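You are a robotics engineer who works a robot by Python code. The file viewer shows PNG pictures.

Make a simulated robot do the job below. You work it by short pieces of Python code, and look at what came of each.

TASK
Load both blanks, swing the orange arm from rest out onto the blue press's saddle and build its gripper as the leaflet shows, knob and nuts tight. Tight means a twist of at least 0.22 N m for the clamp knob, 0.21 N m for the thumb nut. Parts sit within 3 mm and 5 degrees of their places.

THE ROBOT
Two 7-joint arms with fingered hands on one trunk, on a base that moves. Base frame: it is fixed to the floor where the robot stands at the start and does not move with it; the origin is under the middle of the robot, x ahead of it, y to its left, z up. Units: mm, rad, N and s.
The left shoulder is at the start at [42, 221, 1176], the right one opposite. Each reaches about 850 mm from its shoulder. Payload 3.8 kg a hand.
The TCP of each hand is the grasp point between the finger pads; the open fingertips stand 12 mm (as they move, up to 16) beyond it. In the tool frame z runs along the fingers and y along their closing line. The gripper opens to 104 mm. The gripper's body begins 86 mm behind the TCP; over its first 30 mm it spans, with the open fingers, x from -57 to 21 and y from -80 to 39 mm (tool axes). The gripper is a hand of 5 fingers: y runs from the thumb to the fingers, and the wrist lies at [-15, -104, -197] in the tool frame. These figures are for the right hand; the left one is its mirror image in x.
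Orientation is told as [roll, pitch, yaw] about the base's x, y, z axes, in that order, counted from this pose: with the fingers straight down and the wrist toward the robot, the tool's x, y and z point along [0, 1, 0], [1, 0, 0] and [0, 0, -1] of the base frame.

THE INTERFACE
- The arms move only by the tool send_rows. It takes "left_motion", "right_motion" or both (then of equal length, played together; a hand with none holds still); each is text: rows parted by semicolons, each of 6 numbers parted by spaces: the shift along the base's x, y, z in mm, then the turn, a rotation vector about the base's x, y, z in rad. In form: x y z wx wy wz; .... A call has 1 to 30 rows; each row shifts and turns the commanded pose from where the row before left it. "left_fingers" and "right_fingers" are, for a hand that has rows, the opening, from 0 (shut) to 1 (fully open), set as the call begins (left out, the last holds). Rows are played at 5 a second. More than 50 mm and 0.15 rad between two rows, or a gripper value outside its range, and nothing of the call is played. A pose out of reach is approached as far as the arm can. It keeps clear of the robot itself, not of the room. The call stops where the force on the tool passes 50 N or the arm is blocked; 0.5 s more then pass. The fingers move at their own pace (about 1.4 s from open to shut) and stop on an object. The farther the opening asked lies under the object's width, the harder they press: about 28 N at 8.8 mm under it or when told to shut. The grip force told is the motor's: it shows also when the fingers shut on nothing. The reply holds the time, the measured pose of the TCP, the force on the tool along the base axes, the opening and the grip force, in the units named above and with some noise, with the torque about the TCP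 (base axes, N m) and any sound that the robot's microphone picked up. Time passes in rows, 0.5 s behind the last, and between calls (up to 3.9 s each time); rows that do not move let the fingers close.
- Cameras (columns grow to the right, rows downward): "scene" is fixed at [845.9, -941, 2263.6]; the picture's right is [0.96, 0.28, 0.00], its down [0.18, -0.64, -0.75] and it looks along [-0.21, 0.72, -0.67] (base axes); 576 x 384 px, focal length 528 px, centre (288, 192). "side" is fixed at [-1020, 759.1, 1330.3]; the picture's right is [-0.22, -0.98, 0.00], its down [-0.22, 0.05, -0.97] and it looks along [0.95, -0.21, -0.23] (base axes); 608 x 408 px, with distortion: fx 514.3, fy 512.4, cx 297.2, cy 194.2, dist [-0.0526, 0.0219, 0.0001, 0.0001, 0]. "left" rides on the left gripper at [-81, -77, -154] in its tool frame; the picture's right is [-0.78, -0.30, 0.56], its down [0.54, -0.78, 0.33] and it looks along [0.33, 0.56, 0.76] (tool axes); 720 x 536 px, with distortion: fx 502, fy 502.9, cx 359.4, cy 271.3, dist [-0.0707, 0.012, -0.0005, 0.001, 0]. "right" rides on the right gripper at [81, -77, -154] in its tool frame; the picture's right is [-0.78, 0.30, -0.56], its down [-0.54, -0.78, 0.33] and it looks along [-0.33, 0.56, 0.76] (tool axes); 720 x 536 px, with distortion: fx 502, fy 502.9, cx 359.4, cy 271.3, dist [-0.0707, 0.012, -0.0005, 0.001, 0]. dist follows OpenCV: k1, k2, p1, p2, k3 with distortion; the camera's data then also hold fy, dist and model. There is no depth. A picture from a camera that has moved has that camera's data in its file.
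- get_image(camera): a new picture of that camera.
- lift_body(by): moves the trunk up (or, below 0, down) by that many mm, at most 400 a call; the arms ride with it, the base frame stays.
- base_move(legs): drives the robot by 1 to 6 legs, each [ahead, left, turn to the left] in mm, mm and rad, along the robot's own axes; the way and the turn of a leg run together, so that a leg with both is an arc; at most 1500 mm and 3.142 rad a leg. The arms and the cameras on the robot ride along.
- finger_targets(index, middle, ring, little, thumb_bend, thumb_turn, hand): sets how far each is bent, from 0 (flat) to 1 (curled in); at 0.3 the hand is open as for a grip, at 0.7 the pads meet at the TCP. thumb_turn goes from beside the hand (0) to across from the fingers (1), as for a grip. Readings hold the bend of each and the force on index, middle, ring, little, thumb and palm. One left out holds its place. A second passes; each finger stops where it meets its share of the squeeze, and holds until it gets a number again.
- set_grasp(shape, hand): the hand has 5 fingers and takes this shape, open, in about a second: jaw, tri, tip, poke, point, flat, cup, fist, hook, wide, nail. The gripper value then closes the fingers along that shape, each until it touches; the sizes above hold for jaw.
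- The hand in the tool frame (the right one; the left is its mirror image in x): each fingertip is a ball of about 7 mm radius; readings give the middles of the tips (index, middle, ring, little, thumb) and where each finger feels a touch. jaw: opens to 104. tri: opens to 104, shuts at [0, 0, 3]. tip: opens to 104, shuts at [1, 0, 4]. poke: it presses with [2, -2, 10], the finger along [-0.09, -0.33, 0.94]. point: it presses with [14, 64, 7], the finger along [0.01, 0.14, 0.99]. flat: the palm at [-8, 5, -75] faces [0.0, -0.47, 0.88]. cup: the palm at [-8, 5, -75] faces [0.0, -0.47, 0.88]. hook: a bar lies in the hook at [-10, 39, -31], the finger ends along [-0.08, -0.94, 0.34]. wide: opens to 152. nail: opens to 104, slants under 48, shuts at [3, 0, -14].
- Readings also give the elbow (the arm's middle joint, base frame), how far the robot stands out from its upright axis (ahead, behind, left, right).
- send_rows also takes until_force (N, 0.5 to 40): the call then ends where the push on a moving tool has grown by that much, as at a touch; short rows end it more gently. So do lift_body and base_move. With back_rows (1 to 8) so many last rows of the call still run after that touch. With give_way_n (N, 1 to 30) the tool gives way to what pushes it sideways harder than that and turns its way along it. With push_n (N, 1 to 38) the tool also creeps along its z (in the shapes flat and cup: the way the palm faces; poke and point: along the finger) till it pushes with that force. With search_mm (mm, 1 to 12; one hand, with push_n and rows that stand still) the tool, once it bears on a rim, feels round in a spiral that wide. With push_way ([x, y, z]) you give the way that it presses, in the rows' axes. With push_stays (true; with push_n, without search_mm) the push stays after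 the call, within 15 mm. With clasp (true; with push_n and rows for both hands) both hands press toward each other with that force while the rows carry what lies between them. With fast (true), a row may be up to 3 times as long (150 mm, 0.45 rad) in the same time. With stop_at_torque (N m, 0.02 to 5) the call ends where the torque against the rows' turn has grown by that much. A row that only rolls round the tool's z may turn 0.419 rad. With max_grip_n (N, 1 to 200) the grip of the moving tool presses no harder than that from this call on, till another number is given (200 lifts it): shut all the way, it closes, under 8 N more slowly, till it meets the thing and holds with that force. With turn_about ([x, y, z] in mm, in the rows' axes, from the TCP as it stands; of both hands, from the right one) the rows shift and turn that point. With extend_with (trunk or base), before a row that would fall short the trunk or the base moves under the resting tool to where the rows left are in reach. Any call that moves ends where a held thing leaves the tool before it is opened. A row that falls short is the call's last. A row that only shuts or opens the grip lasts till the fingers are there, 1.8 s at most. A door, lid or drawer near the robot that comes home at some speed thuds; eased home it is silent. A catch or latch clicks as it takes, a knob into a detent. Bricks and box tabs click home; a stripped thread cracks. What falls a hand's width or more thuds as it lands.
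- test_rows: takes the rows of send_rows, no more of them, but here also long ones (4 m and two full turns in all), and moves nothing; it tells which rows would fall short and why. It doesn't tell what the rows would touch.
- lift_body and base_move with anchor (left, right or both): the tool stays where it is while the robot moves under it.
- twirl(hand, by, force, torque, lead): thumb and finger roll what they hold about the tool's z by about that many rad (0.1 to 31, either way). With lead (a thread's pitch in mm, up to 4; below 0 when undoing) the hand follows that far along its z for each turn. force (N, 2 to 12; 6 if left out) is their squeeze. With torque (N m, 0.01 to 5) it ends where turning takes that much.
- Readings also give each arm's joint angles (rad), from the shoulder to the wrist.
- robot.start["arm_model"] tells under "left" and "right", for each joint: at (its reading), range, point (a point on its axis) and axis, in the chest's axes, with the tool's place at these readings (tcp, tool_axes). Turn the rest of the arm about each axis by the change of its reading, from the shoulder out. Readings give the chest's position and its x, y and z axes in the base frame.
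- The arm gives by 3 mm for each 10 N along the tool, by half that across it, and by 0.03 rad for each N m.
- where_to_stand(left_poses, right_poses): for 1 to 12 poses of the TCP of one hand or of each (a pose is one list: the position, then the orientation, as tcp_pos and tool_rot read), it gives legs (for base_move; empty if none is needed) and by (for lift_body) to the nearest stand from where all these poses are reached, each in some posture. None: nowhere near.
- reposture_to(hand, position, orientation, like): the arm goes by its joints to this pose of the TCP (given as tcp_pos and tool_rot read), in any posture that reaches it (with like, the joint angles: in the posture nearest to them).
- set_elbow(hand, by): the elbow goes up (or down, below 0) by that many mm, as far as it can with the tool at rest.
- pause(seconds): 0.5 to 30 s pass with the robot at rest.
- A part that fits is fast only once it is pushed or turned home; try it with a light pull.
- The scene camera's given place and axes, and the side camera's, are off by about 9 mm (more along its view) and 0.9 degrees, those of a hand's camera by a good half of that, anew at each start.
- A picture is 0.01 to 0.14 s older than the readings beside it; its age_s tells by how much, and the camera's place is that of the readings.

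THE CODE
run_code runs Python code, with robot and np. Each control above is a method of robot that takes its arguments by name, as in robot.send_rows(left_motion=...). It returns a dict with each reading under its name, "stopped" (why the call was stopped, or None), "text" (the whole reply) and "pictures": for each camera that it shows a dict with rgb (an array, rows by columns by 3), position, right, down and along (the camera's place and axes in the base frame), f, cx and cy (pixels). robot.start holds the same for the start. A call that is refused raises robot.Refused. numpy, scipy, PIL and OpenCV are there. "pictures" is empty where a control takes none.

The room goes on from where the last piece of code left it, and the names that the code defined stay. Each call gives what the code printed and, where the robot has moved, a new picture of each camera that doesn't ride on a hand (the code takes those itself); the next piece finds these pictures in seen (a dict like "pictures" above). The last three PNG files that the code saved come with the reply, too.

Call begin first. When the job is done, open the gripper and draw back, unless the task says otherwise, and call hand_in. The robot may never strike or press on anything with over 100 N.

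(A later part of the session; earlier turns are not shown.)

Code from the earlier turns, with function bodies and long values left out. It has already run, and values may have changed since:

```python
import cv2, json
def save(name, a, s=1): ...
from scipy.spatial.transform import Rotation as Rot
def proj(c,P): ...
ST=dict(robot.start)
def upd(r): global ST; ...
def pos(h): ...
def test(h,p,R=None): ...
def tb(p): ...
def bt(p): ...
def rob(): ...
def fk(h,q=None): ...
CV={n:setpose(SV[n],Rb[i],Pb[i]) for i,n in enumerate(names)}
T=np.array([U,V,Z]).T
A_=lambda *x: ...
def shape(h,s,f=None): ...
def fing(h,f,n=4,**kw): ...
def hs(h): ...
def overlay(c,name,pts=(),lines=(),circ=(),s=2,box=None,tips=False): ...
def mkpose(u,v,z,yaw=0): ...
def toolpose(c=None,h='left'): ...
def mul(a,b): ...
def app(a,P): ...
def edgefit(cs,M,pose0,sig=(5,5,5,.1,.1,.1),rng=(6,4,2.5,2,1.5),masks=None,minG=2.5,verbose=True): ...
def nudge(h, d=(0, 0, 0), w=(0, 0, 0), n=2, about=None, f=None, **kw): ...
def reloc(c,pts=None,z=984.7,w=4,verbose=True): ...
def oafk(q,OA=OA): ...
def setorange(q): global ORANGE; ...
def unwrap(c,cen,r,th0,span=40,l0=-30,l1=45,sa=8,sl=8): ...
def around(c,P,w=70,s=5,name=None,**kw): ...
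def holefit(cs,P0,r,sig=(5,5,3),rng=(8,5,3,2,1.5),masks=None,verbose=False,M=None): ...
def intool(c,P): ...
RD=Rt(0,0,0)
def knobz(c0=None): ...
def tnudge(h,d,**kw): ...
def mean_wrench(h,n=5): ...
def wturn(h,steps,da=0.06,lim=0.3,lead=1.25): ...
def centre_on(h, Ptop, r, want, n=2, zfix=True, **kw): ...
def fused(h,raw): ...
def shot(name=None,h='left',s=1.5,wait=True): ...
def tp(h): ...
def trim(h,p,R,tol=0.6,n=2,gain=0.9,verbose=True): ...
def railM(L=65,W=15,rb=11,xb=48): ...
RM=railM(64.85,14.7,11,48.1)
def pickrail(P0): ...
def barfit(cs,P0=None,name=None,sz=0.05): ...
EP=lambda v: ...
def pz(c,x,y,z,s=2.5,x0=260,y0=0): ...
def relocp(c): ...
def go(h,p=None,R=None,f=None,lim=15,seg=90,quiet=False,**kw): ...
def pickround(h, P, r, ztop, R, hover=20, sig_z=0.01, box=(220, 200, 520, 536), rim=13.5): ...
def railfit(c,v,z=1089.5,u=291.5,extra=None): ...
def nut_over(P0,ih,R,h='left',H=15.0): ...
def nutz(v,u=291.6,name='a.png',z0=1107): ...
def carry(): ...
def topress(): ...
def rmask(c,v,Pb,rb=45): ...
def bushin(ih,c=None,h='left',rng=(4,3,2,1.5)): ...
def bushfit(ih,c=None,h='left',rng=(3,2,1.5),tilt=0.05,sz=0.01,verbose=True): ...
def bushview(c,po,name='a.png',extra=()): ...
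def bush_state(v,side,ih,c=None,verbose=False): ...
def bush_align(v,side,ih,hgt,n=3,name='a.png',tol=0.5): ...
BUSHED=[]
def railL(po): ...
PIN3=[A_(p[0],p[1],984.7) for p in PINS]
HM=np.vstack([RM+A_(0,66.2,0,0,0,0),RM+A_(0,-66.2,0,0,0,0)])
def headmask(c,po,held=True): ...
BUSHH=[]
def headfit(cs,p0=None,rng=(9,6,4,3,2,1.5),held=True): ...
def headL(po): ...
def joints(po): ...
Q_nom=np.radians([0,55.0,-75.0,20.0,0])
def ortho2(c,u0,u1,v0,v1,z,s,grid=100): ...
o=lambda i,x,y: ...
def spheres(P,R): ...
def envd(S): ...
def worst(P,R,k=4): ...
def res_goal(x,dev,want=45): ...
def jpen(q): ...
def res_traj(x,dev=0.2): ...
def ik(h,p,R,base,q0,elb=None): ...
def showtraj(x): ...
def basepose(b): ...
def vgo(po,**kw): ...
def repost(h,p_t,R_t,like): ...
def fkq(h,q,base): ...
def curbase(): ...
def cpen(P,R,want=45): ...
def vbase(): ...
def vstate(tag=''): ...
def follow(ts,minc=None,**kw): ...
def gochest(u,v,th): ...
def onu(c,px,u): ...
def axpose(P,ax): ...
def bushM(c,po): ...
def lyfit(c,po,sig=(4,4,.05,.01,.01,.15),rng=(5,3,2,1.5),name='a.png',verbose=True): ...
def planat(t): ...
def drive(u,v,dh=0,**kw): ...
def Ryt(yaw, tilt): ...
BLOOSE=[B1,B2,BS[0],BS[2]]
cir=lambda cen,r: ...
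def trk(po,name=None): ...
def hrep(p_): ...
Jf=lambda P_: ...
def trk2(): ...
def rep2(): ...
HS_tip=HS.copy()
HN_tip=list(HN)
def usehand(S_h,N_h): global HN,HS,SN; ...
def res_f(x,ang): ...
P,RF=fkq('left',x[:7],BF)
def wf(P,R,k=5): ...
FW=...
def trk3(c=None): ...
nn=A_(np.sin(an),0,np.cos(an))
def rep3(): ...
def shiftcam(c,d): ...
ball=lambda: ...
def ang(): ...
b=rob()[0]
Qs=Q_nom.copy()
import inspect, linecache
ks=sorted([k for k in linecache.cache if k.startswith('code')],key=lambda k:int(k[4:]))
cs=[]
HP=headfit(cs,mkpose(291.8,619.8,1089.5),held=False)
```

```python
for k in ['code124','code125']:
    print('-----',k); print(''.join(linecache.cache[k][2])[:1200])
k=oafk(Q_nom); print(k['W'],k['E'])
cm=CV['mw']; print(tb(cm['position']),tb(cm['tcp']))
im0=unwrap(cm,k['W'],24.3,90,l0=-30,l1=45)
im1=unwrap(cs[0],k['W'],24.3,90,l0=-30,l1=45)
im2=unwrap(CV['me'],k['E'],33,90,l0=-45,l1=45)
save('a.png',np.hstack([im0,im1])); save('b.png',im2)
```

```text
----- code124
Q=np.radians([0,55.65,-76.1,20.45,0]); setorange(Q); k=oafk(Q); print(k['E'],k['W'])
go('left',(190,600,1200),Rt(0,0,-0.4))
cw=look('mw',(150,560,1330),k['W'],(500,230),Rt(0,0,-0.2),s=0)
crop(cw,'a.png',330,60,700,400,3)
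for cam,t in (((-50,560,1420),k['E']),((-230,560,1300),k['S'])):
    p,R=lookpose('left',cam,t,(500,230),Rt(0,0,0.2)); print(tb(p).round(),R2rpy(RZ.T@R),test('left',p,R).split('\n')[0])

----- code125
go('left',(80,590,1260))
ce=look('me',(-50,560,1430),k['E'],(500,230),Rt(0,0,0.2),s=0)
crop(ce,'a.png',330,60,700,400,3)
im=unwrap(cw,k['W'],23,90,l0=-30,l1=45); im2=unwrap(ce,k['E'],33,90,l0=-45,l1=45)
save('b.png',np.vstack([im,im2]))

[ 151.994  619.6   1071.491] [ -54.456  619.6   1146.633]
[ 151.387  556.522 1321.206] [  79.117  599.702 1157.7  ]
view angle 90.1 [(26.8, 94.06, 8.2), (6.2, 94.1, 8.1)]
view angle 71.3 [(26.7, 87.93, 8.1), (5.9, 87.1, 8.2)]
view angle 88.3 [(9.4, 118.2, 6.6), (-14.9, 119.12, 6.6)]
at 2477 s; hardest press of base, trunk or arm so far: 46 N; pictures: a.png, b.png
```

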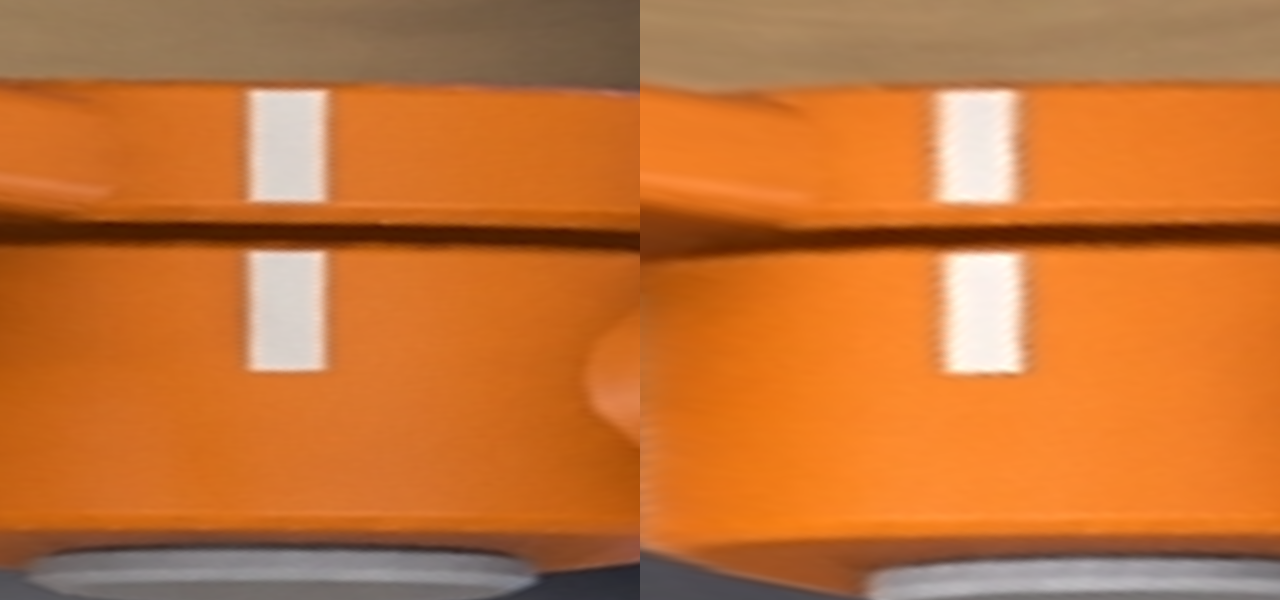

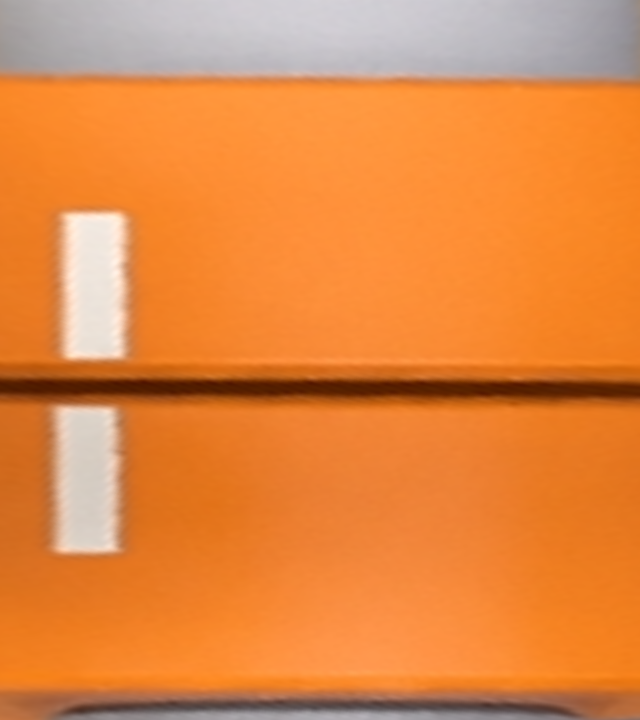

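```python
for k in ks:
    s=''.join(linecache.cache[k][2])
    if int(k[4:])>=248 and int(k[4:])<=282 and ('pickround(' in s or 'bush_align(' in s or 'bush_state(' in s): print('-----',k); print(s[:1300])
print(BLOOSE)
```

```text
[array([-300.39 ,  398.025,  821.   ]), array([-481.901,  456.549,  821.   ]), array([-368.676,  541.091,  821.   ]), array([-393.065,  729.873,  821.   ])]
at 2477 s; hardest press of base, trunk or arm so far: 46 N; pictures: none, as the robot has not moved
```

```python
Q=Q_nom.copy(); setorange(Q)
go('left',(200,500,1240),RD,step=25,quiet=True); carry()
r=drive(339,10); assert not r['stopped']; r=drive(-80,10); assert not r['stopped']; hs('left'); print(rob())
B=BLOOSE[0]
print(test('left',bt(B+A_(0,0,0)),RD).split('\n')[0])
go('left',(B[0],B[1],1000),RD,step=25); P,R=fk('left'); 
c=shot(); B=holefit([c],B,12.2,sig=(6,6,.01),rng=(6,4,2,1.5)); print(B)
overlay(c,'a.png',circ=[(b,12.5) for b in BLOOSE],s=1.5);
```

```text
drive (array([339.024,  10.4  ]), np.float64(-0.003338668851224358)) None
drive (array([-79.377,   8.316]), np.float64(-0.0063386688512243605)) None
left p [-320.4  428.  1240.8] F [-0.4  0.3 -0.9] M [-0.03 -0.01 -0.01] w 47.4 g 0.0 ff [0.0, 0.1, 0.1, 0.0, 0.1, 0.0] stop None
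(array([-79.377,   8.316]), np.float64(-0.0063386688512243605))
left hand would fall short: row 4, 5 (row 4: joint 1, 2 at its end (1 is at the shoulder); short by 51.0 mm and 0.0 rad; another posture of the arm reaches the last pose; with extend_with the robot looks for a place from which the rows are in reach)
left at [-300.1  398.2  998.5] err 1.5 0.004 clear (236, 'wrist-orange0') elb [-521.  203. 1439.] q [-1.098, 2.243, 0.379, 2.229, 0.339, -0.799, 1.972]
[-299.736  398.449  821.   ]
at 2491 s; hardest press of base, trunk or arm so far: 46 N; pictures: scene, side, a.png
```

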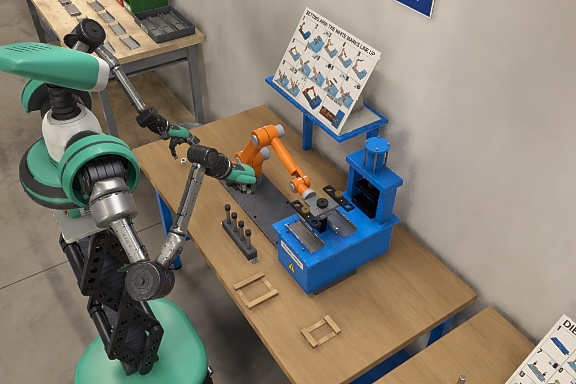

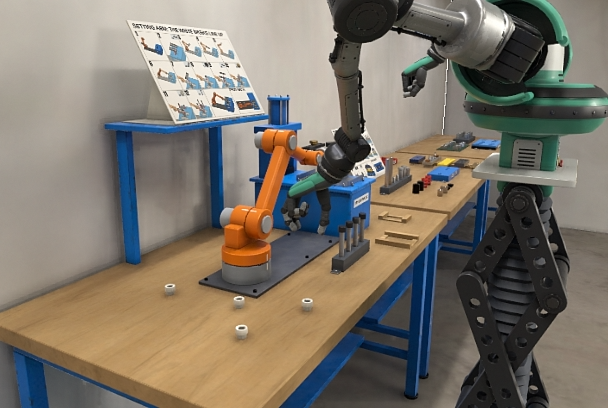

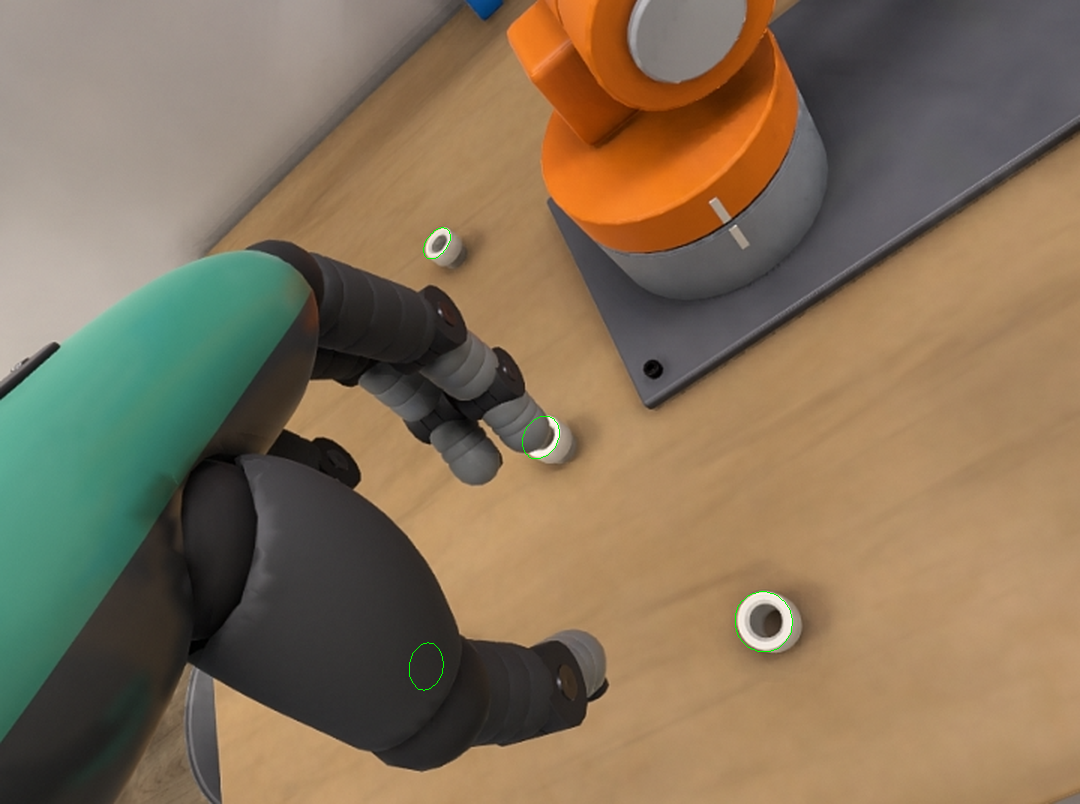

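```python
go('left',(-320,400,1100),RD,step=25,quiet=True)
r=drive(-200,10); assert not r['stopped']; hs('left')
go('left',(B[0],B[1],1000),RD,step=25)
print(test('left',bt(B+A_(0,0,-2)),RD).split('\n')[0])
```

```text
drive (array([-198.337,   10.009]), np.float64(0.0006613311487756457)) None
left p [-443.2  401.7 1097.7] F [ 1.  -0.3  0.5] M [ 0.01 -0.02  0.01] w 47.4 g 0.1 ff [0.1, 0.0, 0.0, 0.0, 0.0, 0.0] stop None
Traceback (most recent call last):
  File "code308", line 3, in <module>
    go('left',(B[0],B[1],1000),RD,step=25)
    ~~^^^^^^^^^^^^^^^^^^^^^^^^^^^^^^^^^^^^
  File "code194", line 5, in go
    if 'every row' not in t_: raise RuntimeError('would fall short: '+t_[:250])
                              ^^^^^^^^^^^^^^^^^^^^^^^^^^^^^^^^^^^^^^^^^^^^^^^^^
RuntimeError: would fall short: left hand would fall short: row 2 (row 2: joint 1, 2 at its end (1 is at the shoulder); short by 35.0 mm and 0.0 rad; another posture of the arm reaches the last pose; with extend_with the robot looks for a place from which the rows are in reach)
at 2495 s; hardest press of base, trunk or arm so far: 46 N; pictures: scene, side
```

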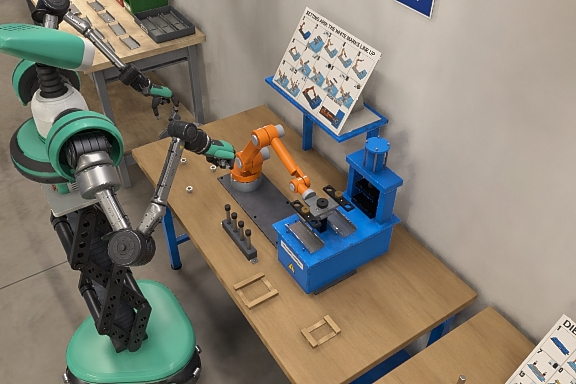

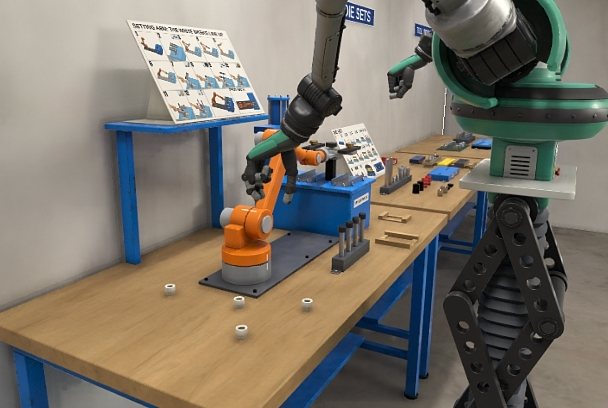

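```python
print(np.round(ST['left_joint angles'],2),tb(ST['left_elbow']))
print([j['range'] for j in robot.start['arm_model']['left']['joints']] if 'joints' in robot.start['arm_model']['left'] else robot.start['arm_model']['left'])
upd(robot.set_elbow(hand='left',by=-120)); print(np.round(ST['left_joint angles'],2),tb(ST['left_elbow']),ST['stopped']); hs('left')
print(test('left',bt(B+A_(0,0,180)),RD).split('\n')[0]); print(test('left',bt(B+A_(0,0,-2)),RD).split('\n')[0])
```

```text
[-0.58  2.21  0.17  2.36  0.71 -0.71  1.7 ] [-653.692  142.029 1510.4  ]
{'at': [0.49864, 0.74211, -0.35797, 2.50996, 0.5805, -1.87605, 0.8217], 'range': [[-1.15192, 2.96706], [-0.40143, 2.56563], [-2.56563, 2.56563], [0.03491, 2.51327], [-2.86234, 2.86234], [-2.00713, 2.00713], [-3.00197, 3.00197]], 'point': [[39.8, 152.1, 0.2], [39.8, 221.1, 0.2], [70.6, 280.3, -56.5], [170.4, 410.8, -181.7], [227.0, 343.2, -117.5], [286.8, 187.6, 30.6], [324.5, 187.6, -9.5]], 'axis': [[0.0, -1.0, 0.0], [0.8781, 0.0, 0.4784], [-0.3526, -0.6758, 0.6473], [-0.0049, -0.6904, -0.7234], [-0.2679, 0.6979, -0.6642], [-0.5325, -0.6818, -0.5016], [-0.6852, -0.0006, 0.7283]], 'slides': [False, False, False, False, False, False, False], 'tcp': [412.1, 172.6, -154.1], 'tool_axes': [[-0.0012, 1.0, -0.0003], [0.994, 0.0012, 0.109], [0.109, -0.0001, -0.994]]}
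[-1.06  1.78  0.76  2.37  0.77 -1.    1.28] [-700.081  101.5   1396.5  ] None
left p [-440.7  402.5 1099.5] F [ 0.8  0.2 -0.8] M [0.01 0.01 0.  ] w 47.4 g 0.1 ff [0.1, 0.0, 0.0, 0.0, 0.1, 0.1] stop None
left hand would fall short: row 2 (row 2: joint 1, 2 at its end (1 is at the shoulder); short by 30.0 mm and 0.0 rad; another posture of the arm reaches the last pose; with extend_with the robot looks for a place from which the rows are in reach)
left hand would fall short: row 2, 3, 4 (row 2: joint 1, 2 at its end (1 is at the shoulder); short by 19.0 mm and 0.0 rad; another posture of the arm reaches the last pose; with extend_with the robot looks for a place from which the rows are in reach)
at 2497 s; hardest press of base, trunk or arm so far: 46 N; pictures: scene, side
```

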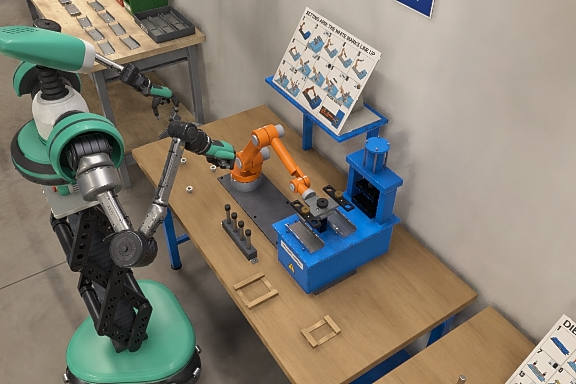

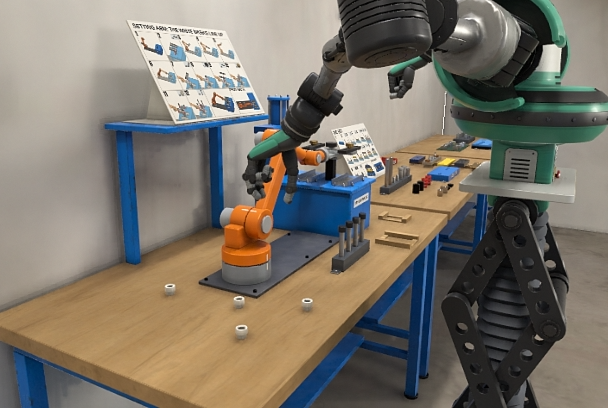

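```python
b_=curbase(); print(b_)
Rt_=T.T@RD
for tgt in [tb(pos('left')), A_(-300,398,821), A_(-440,430,1240)]:
    print('target',tgt.round())
    for q0 in ([0.5,0.74,-0.36,2.5,0.58,-1.87,0.82],[0.0,1.0,0.0,2.2,0.5,-1.5,1.0],[-0.5,1.2,0.6,2.2,0.5,-1.3,1.0],[0.8,1.2,-0.9,2.2,0.8,-1.3,1.0],[1.2,1.6,-1.5,2.2,0.8,-1.0,1.0],ST['left_joint angles']):
        q=ik('left',tgt,Rt_,b_,np.array(q0,float)); P,R=fkq('left',q,b_); print(q.round(2),'err %.1f'%np.linalg.norm(P[7]-tgt),'elbow',P[3].round())
```

```text
[-197.992  -18.862   -0.002 1374.1      0.001]
target [-441.  403. 1100.]
[-0.    0.88 -0.13  2.37  0.56 -1.47  0.66] err 0.3 elbow [-641.   51. 1185.]
[ 0.03  0.99 -0.18  2.37  0.61 -1.41  0.75] err 0.3 elbow [-660.   55. 1211.]
[-0.81  1.86  0.48  2.37  0.78 -0.93  1.35] err 0.3 elbow [-695.  110. 1422.]
[ 0.69  1.4  -0.95  2.37  0.74 -1.15  1.08] err 0.3 elbow [-702.   83. 1328.]
[ 1.21  1.43 -1.48  2.37  0.76 -1.09  1.15] err 0.3 elbow [-704.   89. 1352.]
[-0.81  1.86  0.48  2.37  0.78 -0.93  1.35] err 0.3 elbow [-695.  110. 1422.]
target [-300.  398.  821.]
[ 0.11  0.49 -0.86  1.67 -0.15 -0.97  1.04] err 0.0 elbow [-538.   69. 1110.]
[ 0.02  0.41 -0.73  1.67 -0.19 -0.96  0.92] err 0.0 elbow [-518.   48. 1099.]
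[-0.09  0.28 -0.56  1.67 -0.23 -0.92  0.74] err 0.0 elbow [-485.   20. 1088.]
[ 0.41  0.64 -1.27  1.67 -0.06 -1.    1.36] err 0.0 elbow [-570.  130. 1147.]
[ 0.7   0.67 -1.63  1.67  0.02 -1.01  1.61] err 0.0 elbow [-576.  180. 1184.]
[-1.75  2.84  0.58  1.68  0.24 -0.91  2.38] err 1.6 elbow [-490.  296. 1300.]
target [-440.  430. 1240.]
[ 0.68  1.07 -0.37  2.28  0.99 -1.67  0.79] err 0.2 elbow [-670.  136. 1275.]
[ 0.67  1.07 -0.36  2.28  0.98 -1.67  0.79] err 0.2 elbow [-670.  137. 1274.]
[-0.64  1.85  0.8   2.28  1.29 -1.15  1.03] err 0.2 elbow [-694.   99. 1443.]
[ 0.98  1.27 -0.73  2.28  1.11 -1.49  0.89] err 0.2 elbow [-692.  122. 1334.]
[ 1.49  1.35 -1.27  2.28  1.18 -1.36  0.95] err 0.2 elbow [-698.  112. 1375.]
[-0.8   1.82  0.98  2.28  1.27 -1.2   1.01] err 0.2 elbow [-696.  102. 1428.]
at 2497 s; hardest press of base, trunk or arm so far: 46 N; pictures: none, as the robot has not moved
```

```python
go('left',(-480,400,1160),RD,step=25,quiet=True)
b_=curbase(); q0=np.array(ST['left_joint angles']); tgt=A_(-480,400,1160)
q1=ik('left',tgt,Rt_,b_,np.array([0.3,1.0,-0.4,2.35,0.65,-1.45,0.8])); print(q0.round(2),q1.round(2))
mx=0
for s in np.linspace(0,1,6):
    P,R=fkq('left',q0+(q1-q0)*s,b_); print(P[7].round(),P[3].round(),worst(P,R,1)); mx=max(mx,np.linalg.norm(P[7]-tgt))
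assert mx<150
repost('left',tgt,Rt_,q1); hs('left'); print(np.round(ST['left_joint angles'],2),tb(ST['left_elbow']))
print(test('left',bt(B+A_(0,0,180)),RD).split('\n')[0]); print(test('left',bt(B+A_(0,0,-2)),RD).split('\n')[0])
```

```text
[-0.9   1.56  0.84  2.38  1.02 -1.11  0.93] [-0.    1.04  0.09  2.38  0.84 -1.49  0.64]
[-480.  402. 1162.] [-712.   50. 1372.] [(302, 'idx-or0')]
[-510.  398. 1163.] [-712.   30. 1349.] [(325, 'idx-or0')]
[-524.  394. 1161.] [-708.   19. 1321.] [(337, 'idx-or0')]
[-523.  392. 1158.] [-700.   18. 1289.] [(335, 'idx-or0')]
[-507.  394. 1157.] [-689.   29. 1258.] [(322, 'idx-or0')]
[-480.  400. 1160.] [-673.   50. 1230.] [(302, 'idx-or0')]
left p [-479.5  399.9 1159.7] F [-0.5 -0.5 -0.1] M [ 0.02 -0.02 -0.01] w 47.4 g 0.0 ff [0.0, 0.0, 0.1, 0.0, 0.1, 0.1] stop None
[-0.    1.05  0.09  2.38  0.84 -1.49  0.65] [-675.059   49.164 1230.6  ]
every row is in reach
every row is in reach
at 2500 s; hardest press of base, trunk or arm so far: 46 N; pictures: scene, side
```

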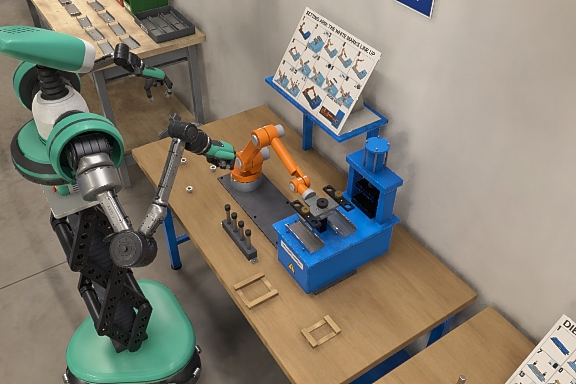

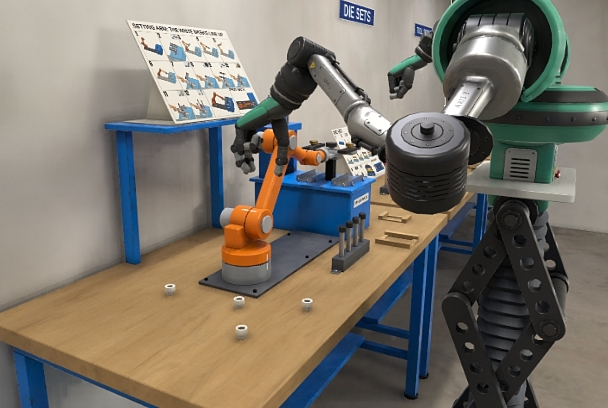

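```python
go('left',(B[0],B[1],1000),RD,step=25); go('left',B+A_(0,0,45),RD,step=15)
P,it=pickround('left',B,12.0,-1.2,RD,rim=12.5)
```

```text
left at [-300.1  397.8  996.8] err 3.3 0.002 clear (232, 'wrist-orange0') elb [-565.   87. 1129.] q [0.185, 0.585, -0.73, 2.171, 0.072, -1.445, 0.89]
left at [-299.4  396.8  863.7] err 2.8 0.005 clear (170, 'wrist-box4') elb [-548.   65. 1114.] q [0.098, 0.524, -0.819, 1.824, -0.099, -1.089, 0.981]
[-300.3  397.7  821. ] [ -1.7  -1.7 -21.2]
left p [-301.7  398.3  820.5] F [-0.4 -0.1  0.7] M [ 0.03  0.01 -0.01] w 47.4 g 0.0 ff [0.0, 0.0, 0.0, 0.1, 0.1, 0.0] stop None
[-300.   398.5  821. ] in tool [-0.7 -0.  -0.7]
at 2512 s; hardest press of base, trunk or arm so far: 46 N; pictures: scene, side, a.png
```

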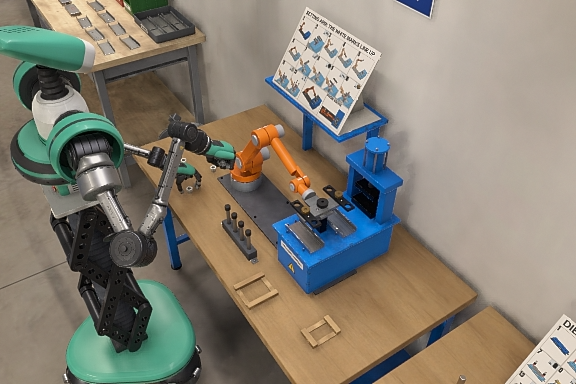

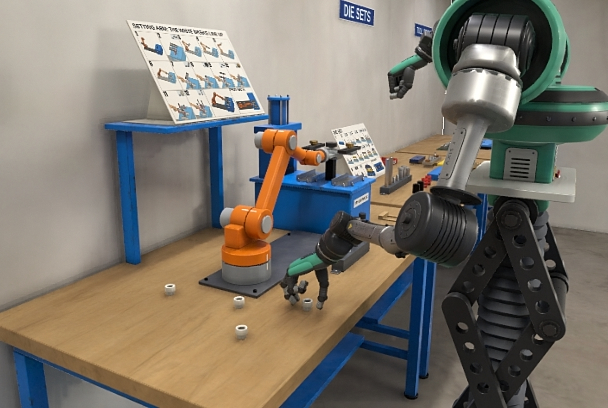

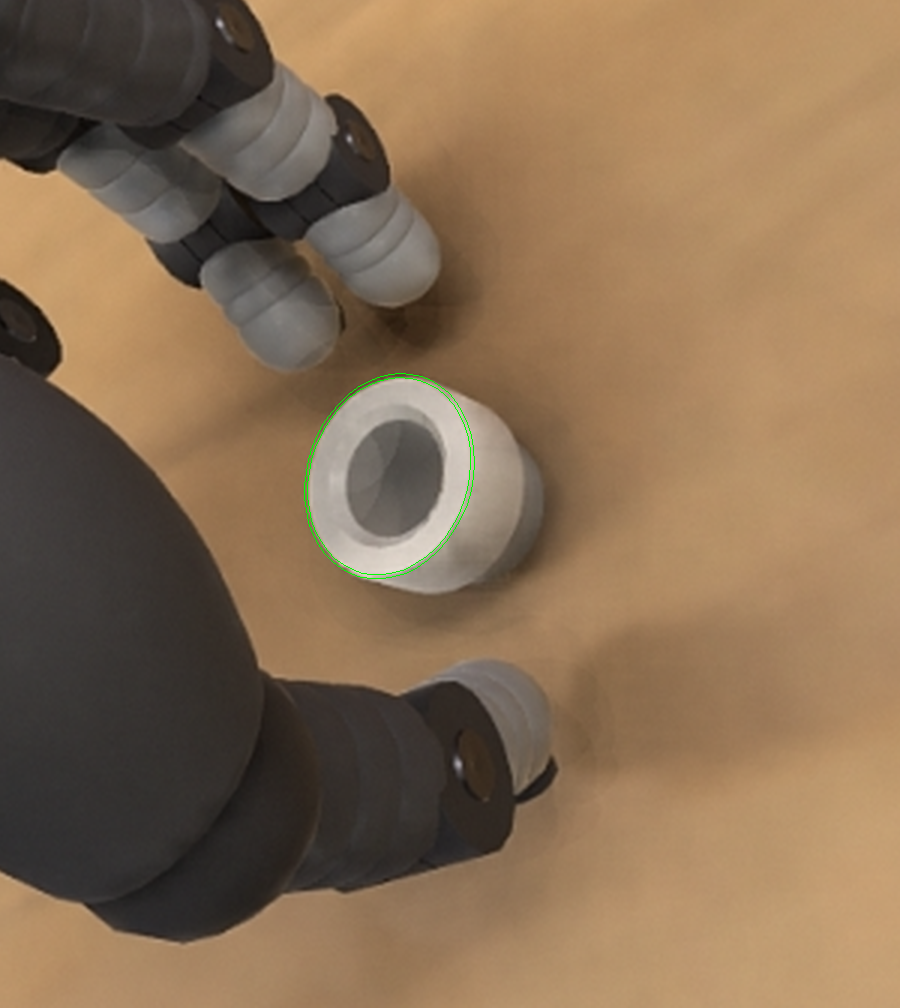

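```python
def bushgrab(it):
    d=it-A_(0,0.7,-1.3); tnudge('left',d); c=shot(); Pp=app(toolpose(c),[A_(0,0.7,-1.3)])[0]
    it=intool(c,holefit([c],A_(Pp[0],Pp[1],821),12,sig=(3,3,.01),rng=(3,2,1.5))); print(it.round(1))
    if np.linalg.norm((it-A_(0,0.7,0))[:2])>0.9: tnudge('left',(it-A_(0,0.7,0))*A_(1,1,0))
    fing('left',0.0,n=10,max_grip_n=3); hs('left'); print(ST['left_fingertips'],ST['left_touch'])
    r=nudge('left',(0,0,30),n=6); hs('left')
    ih,pb,c=bushfit(A_(0,-1,it[2]-0.9)); print(ih.round(2),ST['left_fingertips'],ST['left_touch']); bushview(c,pb)
    return ih
ih=bushgrab(it)
```

```text
[ 0.1  0.4 -1.2]
left p [-300.2  396.4  819.8] F [ 0.1 -0.6  1. ] M [ 0.    0.   -0.02] w 17.2 g 3.1 ff [2.0, 1.7, 0.0, 0.0, 4.0, 0.0] stop None
[[-8.7, 14.4, 4.5], [9.4, 15.6, 3.5], [24.9, -7.1, -59.3], [35.7, -8.2, -66.3], [-0.2, -18.8, 3.1]] [[-5.5, 9.8, 4.2], [6.3, 10.3, 4.3], None, None, [0.0, -12.7, 3.7]]
left p [-300.   397.6  849.6] F [ 0.9 -0.6 -0.1] M [-0.01  0.    0.  ] w 17.2 g 3.0 ff [2.1, 1.8, 0.0, 0.1, 3.9, 0.0] stop None
fit pos [-300.44  396.99  851.75] rpy(deg) [-2.55 -0.35  0.01] n 74 / 76 med 0.28
[ 0.12 -0.8  -2.08] [[-8.7, 14.4, 4.5], [9.4, 15.6, 3.5], [24.9, -7.1, -59.3], [35.7, -8.2, -66.3], [-0.2, -18.8, 3.1]] [[-5.4, 9.6, 4.2], [5.9, 9.1, 4.4], None, None, [0.0, -12.8, 3.5]]
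at 2518 s; hardest press of base, trunk or arm so far: 46 N; pictures: scene, side, a.png
```

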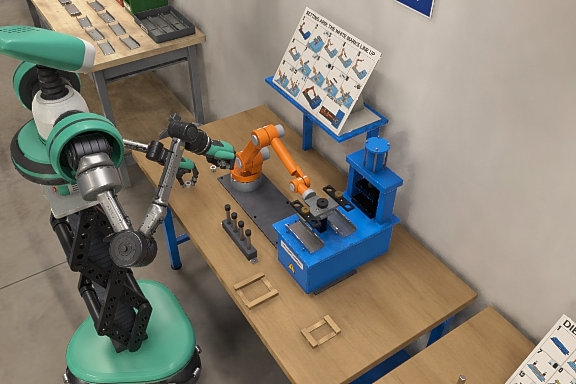

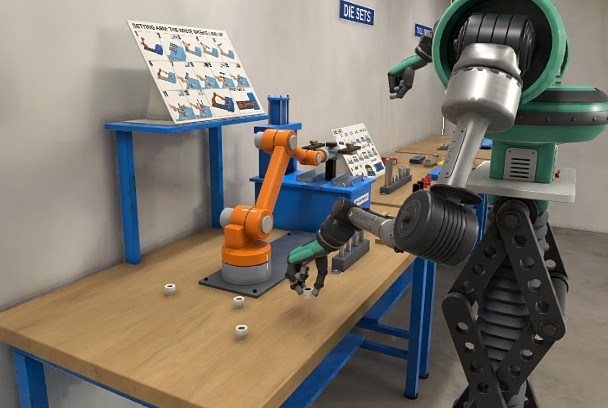

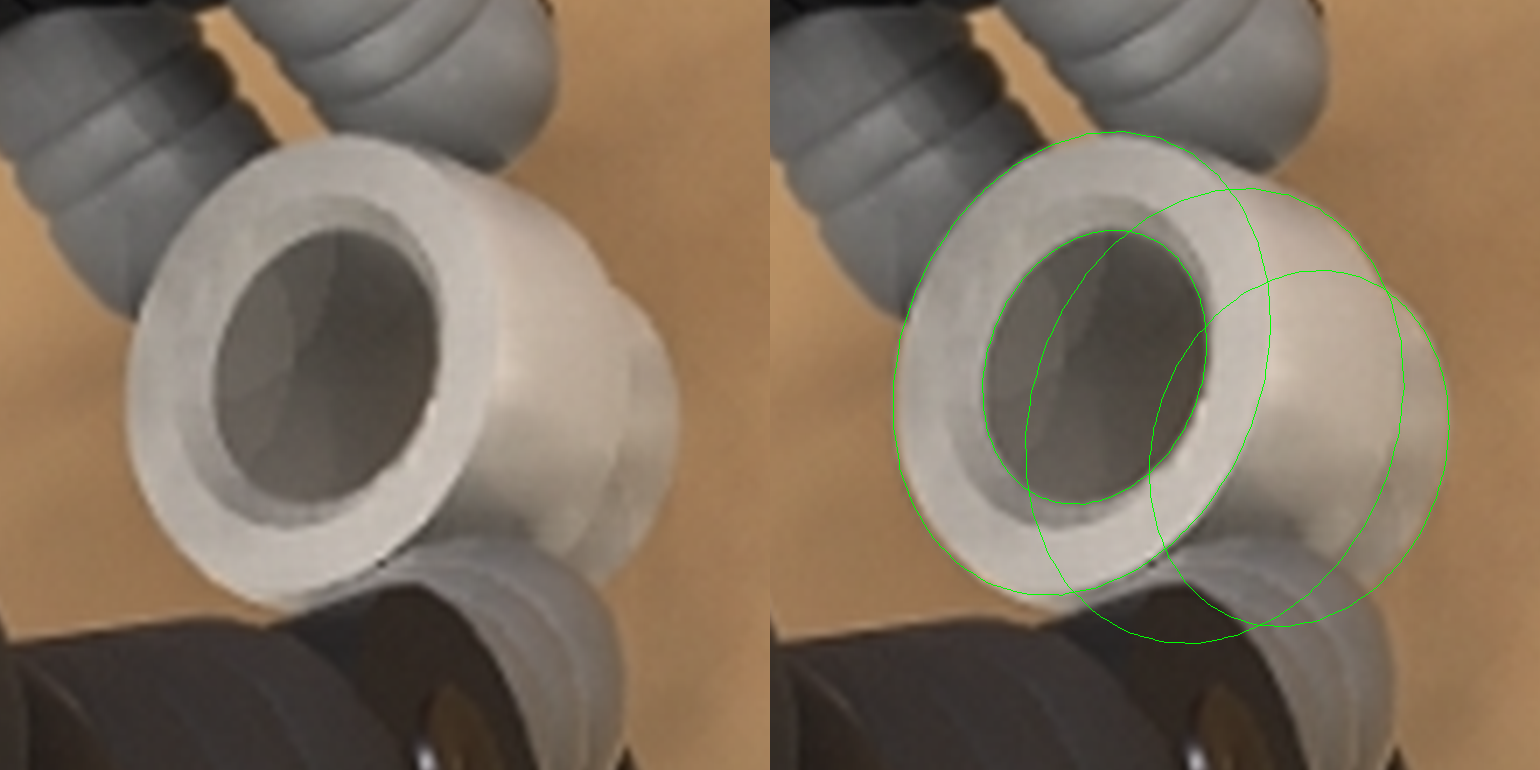

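```python
BLOOSE=BLOOSE[1:]
carry(); topress()
go('left',(300,600,1240),RD,step=25,quiet=True)
Hn=app(HP,[(48.1,66.2,0)])[0]; print(Hn)
go('left',Hn+A_(0,0,55),RD,step=15)
def bush_state2(sv,side,ih,c=None,verbose=False,sz=0.6):
    c=shot() if c is None else c
    ih,pb,c=bushfit(ih,c,verbose=False)
    m=headmask(c,HP,False)
    for dz in (0,10,20):
        x,y=proj(c,bt(pb[1]-A_(0,0,dz)))[0]; cv2.circle(m,(int(x),int(y)),38,0,-1)
    x,y=proj(c,bt(app(HP,[(0,0,8)])[0]))[0]; cv2.circle(m,(int(x),int(y)),55,0,-1)
    po=edgefit([c],HM,HP,sig=(4,4,sz,.003,.004,.006),rng=(6,4,3,2,1.5),masks=[m],verbose=verbose)
    # refine on the rail in question only, z held
    pr=edgefit([c],RM,mul(po,mkpose(0,66.2*sv,0)),sig=(2,2,.03,1e-3,1e-3,.01),rng=(2,1.5),masks=[m],verbose=verbose)
    Hh=app(pr,[(48.1*side,0,0)])[0]; H0=app(po,[(48.1*side,66.2*sv,0)])[0]; S=app(pb,[(0,0,-20.5)])[0]
    print('hole',Hh.round(1),'(head',(H0-Hh).round(1),') spigot-hole',(S-Hh).round(1),'top-hole',(pb[1]-Hh).round(1),'ih',ih.round(1),'tilt',np.degrees(Rot.from_matrix(pb[0]).as_rotvec()[:2]).round(1),'w',ST['left_width'])
    global LASTPO; LASTPO=po
    return ih,pb,Hh,S,c
ih,pb,Hh,S,c=bush_state2(1,1,ih,verbose=True)
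overlay(c,'a.png',s=2,lines=headL(LASTPO),circ=[(Hh,11)],pts=PIN3);
```

```text
drive (array([364.677,   6.219]), np.float64(-0.009338668851224363)) None
drive (array([369.527,  32.321]), np.float64(-0.007338668851224361)) None
left p [ 133.5  459.2 1240.1] F [-0.  -0.1  0.4] M [0.   0.01 0.02] w 17.1 g 2.8 ff [2.2, 1.8, 0.0, 0.0, 3.8, 0.0] stop None
[ 339.188  685.864 1090.121]
left at [ 338.4  684.6 1144.8] err 1.5 0.003 clear (128, 'wrist-box2') elb [ 134.  316. 1269.] q [1.134, 0.127, -0.862, 1.077, 0.454, -1.347, 0.675]
fit pos [ 292.16  620.01 1088.44] rpy(deg) [-0.12 -0.89  1.25] n 50 / 552 med 0.26
fit pos [ 290.73  686.07 1088.29] rpy(deg) [-0.13 -0.89  1.43] n 50 / 276 med 0.24
hole [ 338.8  687.3 1089. ] (head [-0. -0.  0.] ) spigot-hole [ 0.3 -2.6 37.2] top-hole [-0.1 -1.8 57.7] ih [ 0.2 -0.6 -2.1] tilt [-2.4 -1. ] w 17.1
at 2537 s; hardest press of base, trunk or arm so far: 46 N; pictures: scene, side, a.png
```

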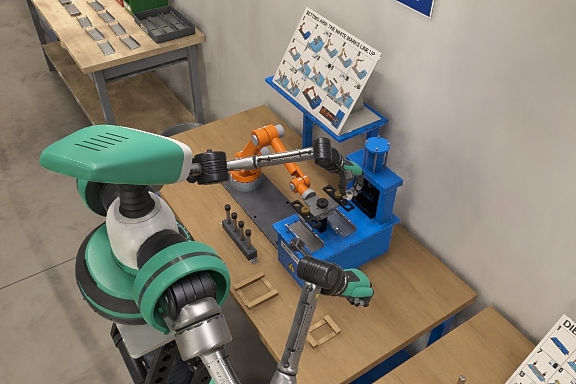

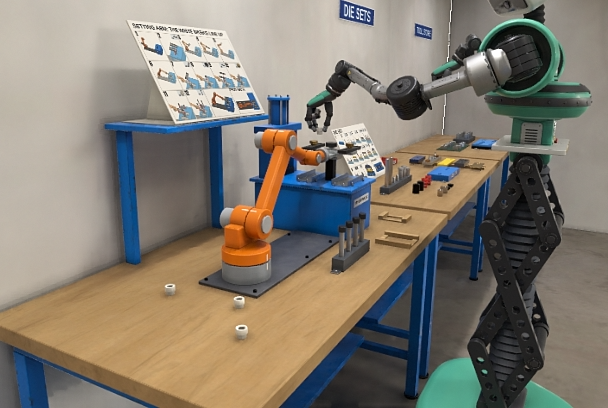

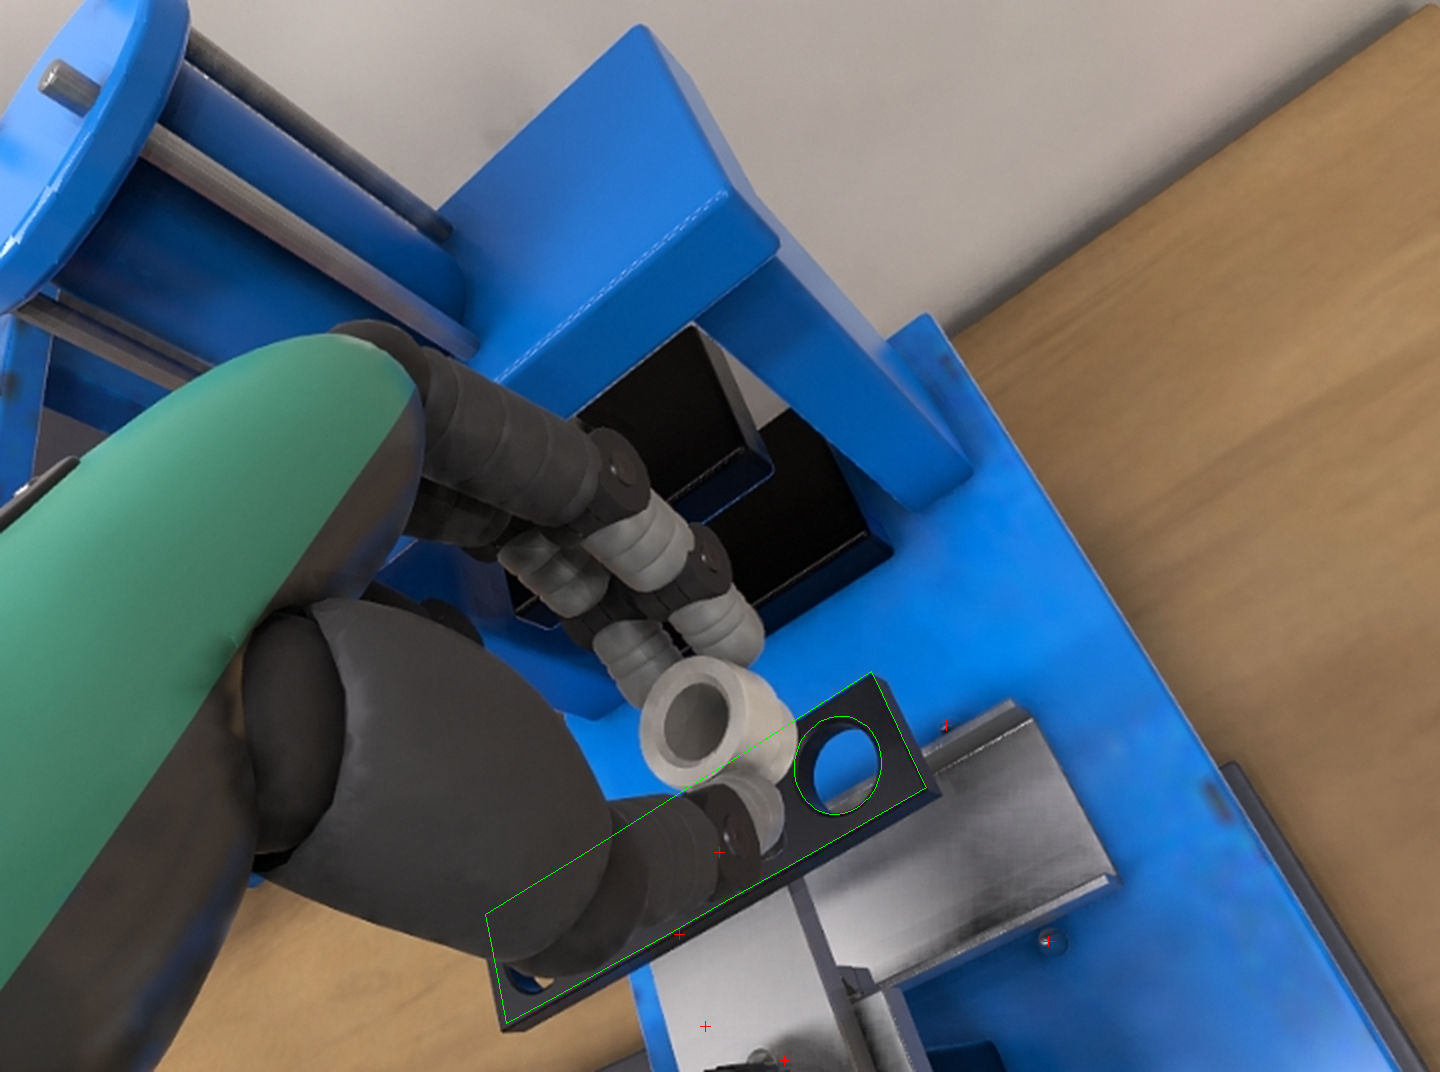

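```python
def bush_align2(sv,side,ih,hgt,n=3,name='a.png',tol=0.4,sz=0.05,off=(0,0)):
    for i in range(n+1):
        ih,pb,Hh,S,c=bush_state2(sv,side,ih,verbose=(i==0),sz=sz); e=Hh+A_(off[0],off[1],hgt)-S
        if (np.linalg.norm(e[:2])<tol and abs(e[2])<1.2) or i==n: break
        r=nudge('left',e,n=max(2,int(np.linalg.norm(e)/5))); assert not r['stopped']
    bview(c,pb,Hh,name)
    return ih,Hh,e
def bview(c,pb,Hh,name='a.png'):
    t=np.linspace(0,2*np.pi,33); L=[app(pb,np.c_[r*np.cos(t),r*np.sin(t),0*t+z]) for r,z in ((12.1,0),(7.2,-1.5),(10,-20.5))]
    P_=pb[1]-A_(0,0,20)
    save(name,np.hstack([around(c,P_,75,5),around(c,P_,75,5,lines=L+headL(LASTPO),circ=[(Hh,11)])]))
# level the bush first
ih,pb,c=bushfit(ih,c,verbose=False); w=-Rot.from_matrix(pb[0]).as_rotvec()*A_(1,1,0)*0.7; print(np.degrees(w))
nudge('left',(0,0,0),w,n=2)
ih,Hh,e=bush_align2(1,1,ih,12,n=1,name='b.png'); ih,Hh,e=bush_align2(1,1,ih,3.5)
```

```text
[1.684 0.679 0.   ]
fit pos [ 292.52  619.8  1089.27] rpy(deg) [-0.1  -0.95  1.3 ] n 49 / 552 med 0.22
fit pos [ 291.02  685.89 1089.15] rpy(deg) [-0.11 -0.95  1.48] n 50 / 276 med 0.19
hole [ 339.1  687.1 1089.9] (head [ 0. -0.  0.] ) spigot-hole [ 0.5 -2.6 36.2] top-hole [ 0.3 -2.3 56.7] ih [ 0.3 -0.6 -2.1] tilt [-0.8 -0.5] w 17.1
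hole [ 339.5  686.9 1090.1] (head [ 0. -0.  0.] ) spigot-hole [-1.3 -1.  11.3] top-hole [-1.6 -0.7 31.8] ih [ 0.3 -0.6 -2.1] tilt [-0.8 -0.7] w 17.1
fit pos [ 293.27  619.39 1089.28] rpy(deg) [-0.06 -1.08  1.51] n 30 / 552 med 0.21
fit pos [ 291.51  685.04 1089.21] rpy(deg) [-0.06 -1.09  2.07] n 31 / 276 med 0.17
hole [ 339.6  686.8 1090.1] (head [ 0.   0.1 -0. ] ) spigot-hole [-1.4 -0.9 11.3] top-hole [-1.7 -0.6 31.8] ih [ 0.3 -0.6 -2.1] tilt [-0.9 -0.7] w 17.1
hole [ 339.4  686.1 1089.7] (head [ 0. -0.  0.] ) spigot-hole [0.5 2.2 4.8] top-hole [ 0.2  2.5 25.3] ih [ 0.3 -0.6 -2.1] tilt [-0.7 -0.7] w 17.1
hole [ 339.2  686.4 1090. ] (head [-0. -0.  0.] ) spigot-hole [0.2 0.4 3.6] top-hole [ 0.   0.7 24.1] ih [ 0.3 -0.6 -2.1] tilt [-0.8 -0.4] w 17.1
hole [ 339.5  685.9 1090.2] (head [0. 0. 0.] ) spigot-hole [-0.7 -1.   2.8] top-hole [-0.8 -0.6 23.3] ih [ 0.3 -0.6 -2.1] tilt [-0.9 -0.3] w 17.1
at 2544 s; hardest press of base, trunk or arm so far: 46 N; pictures: scene, side, b.png, a.png
```

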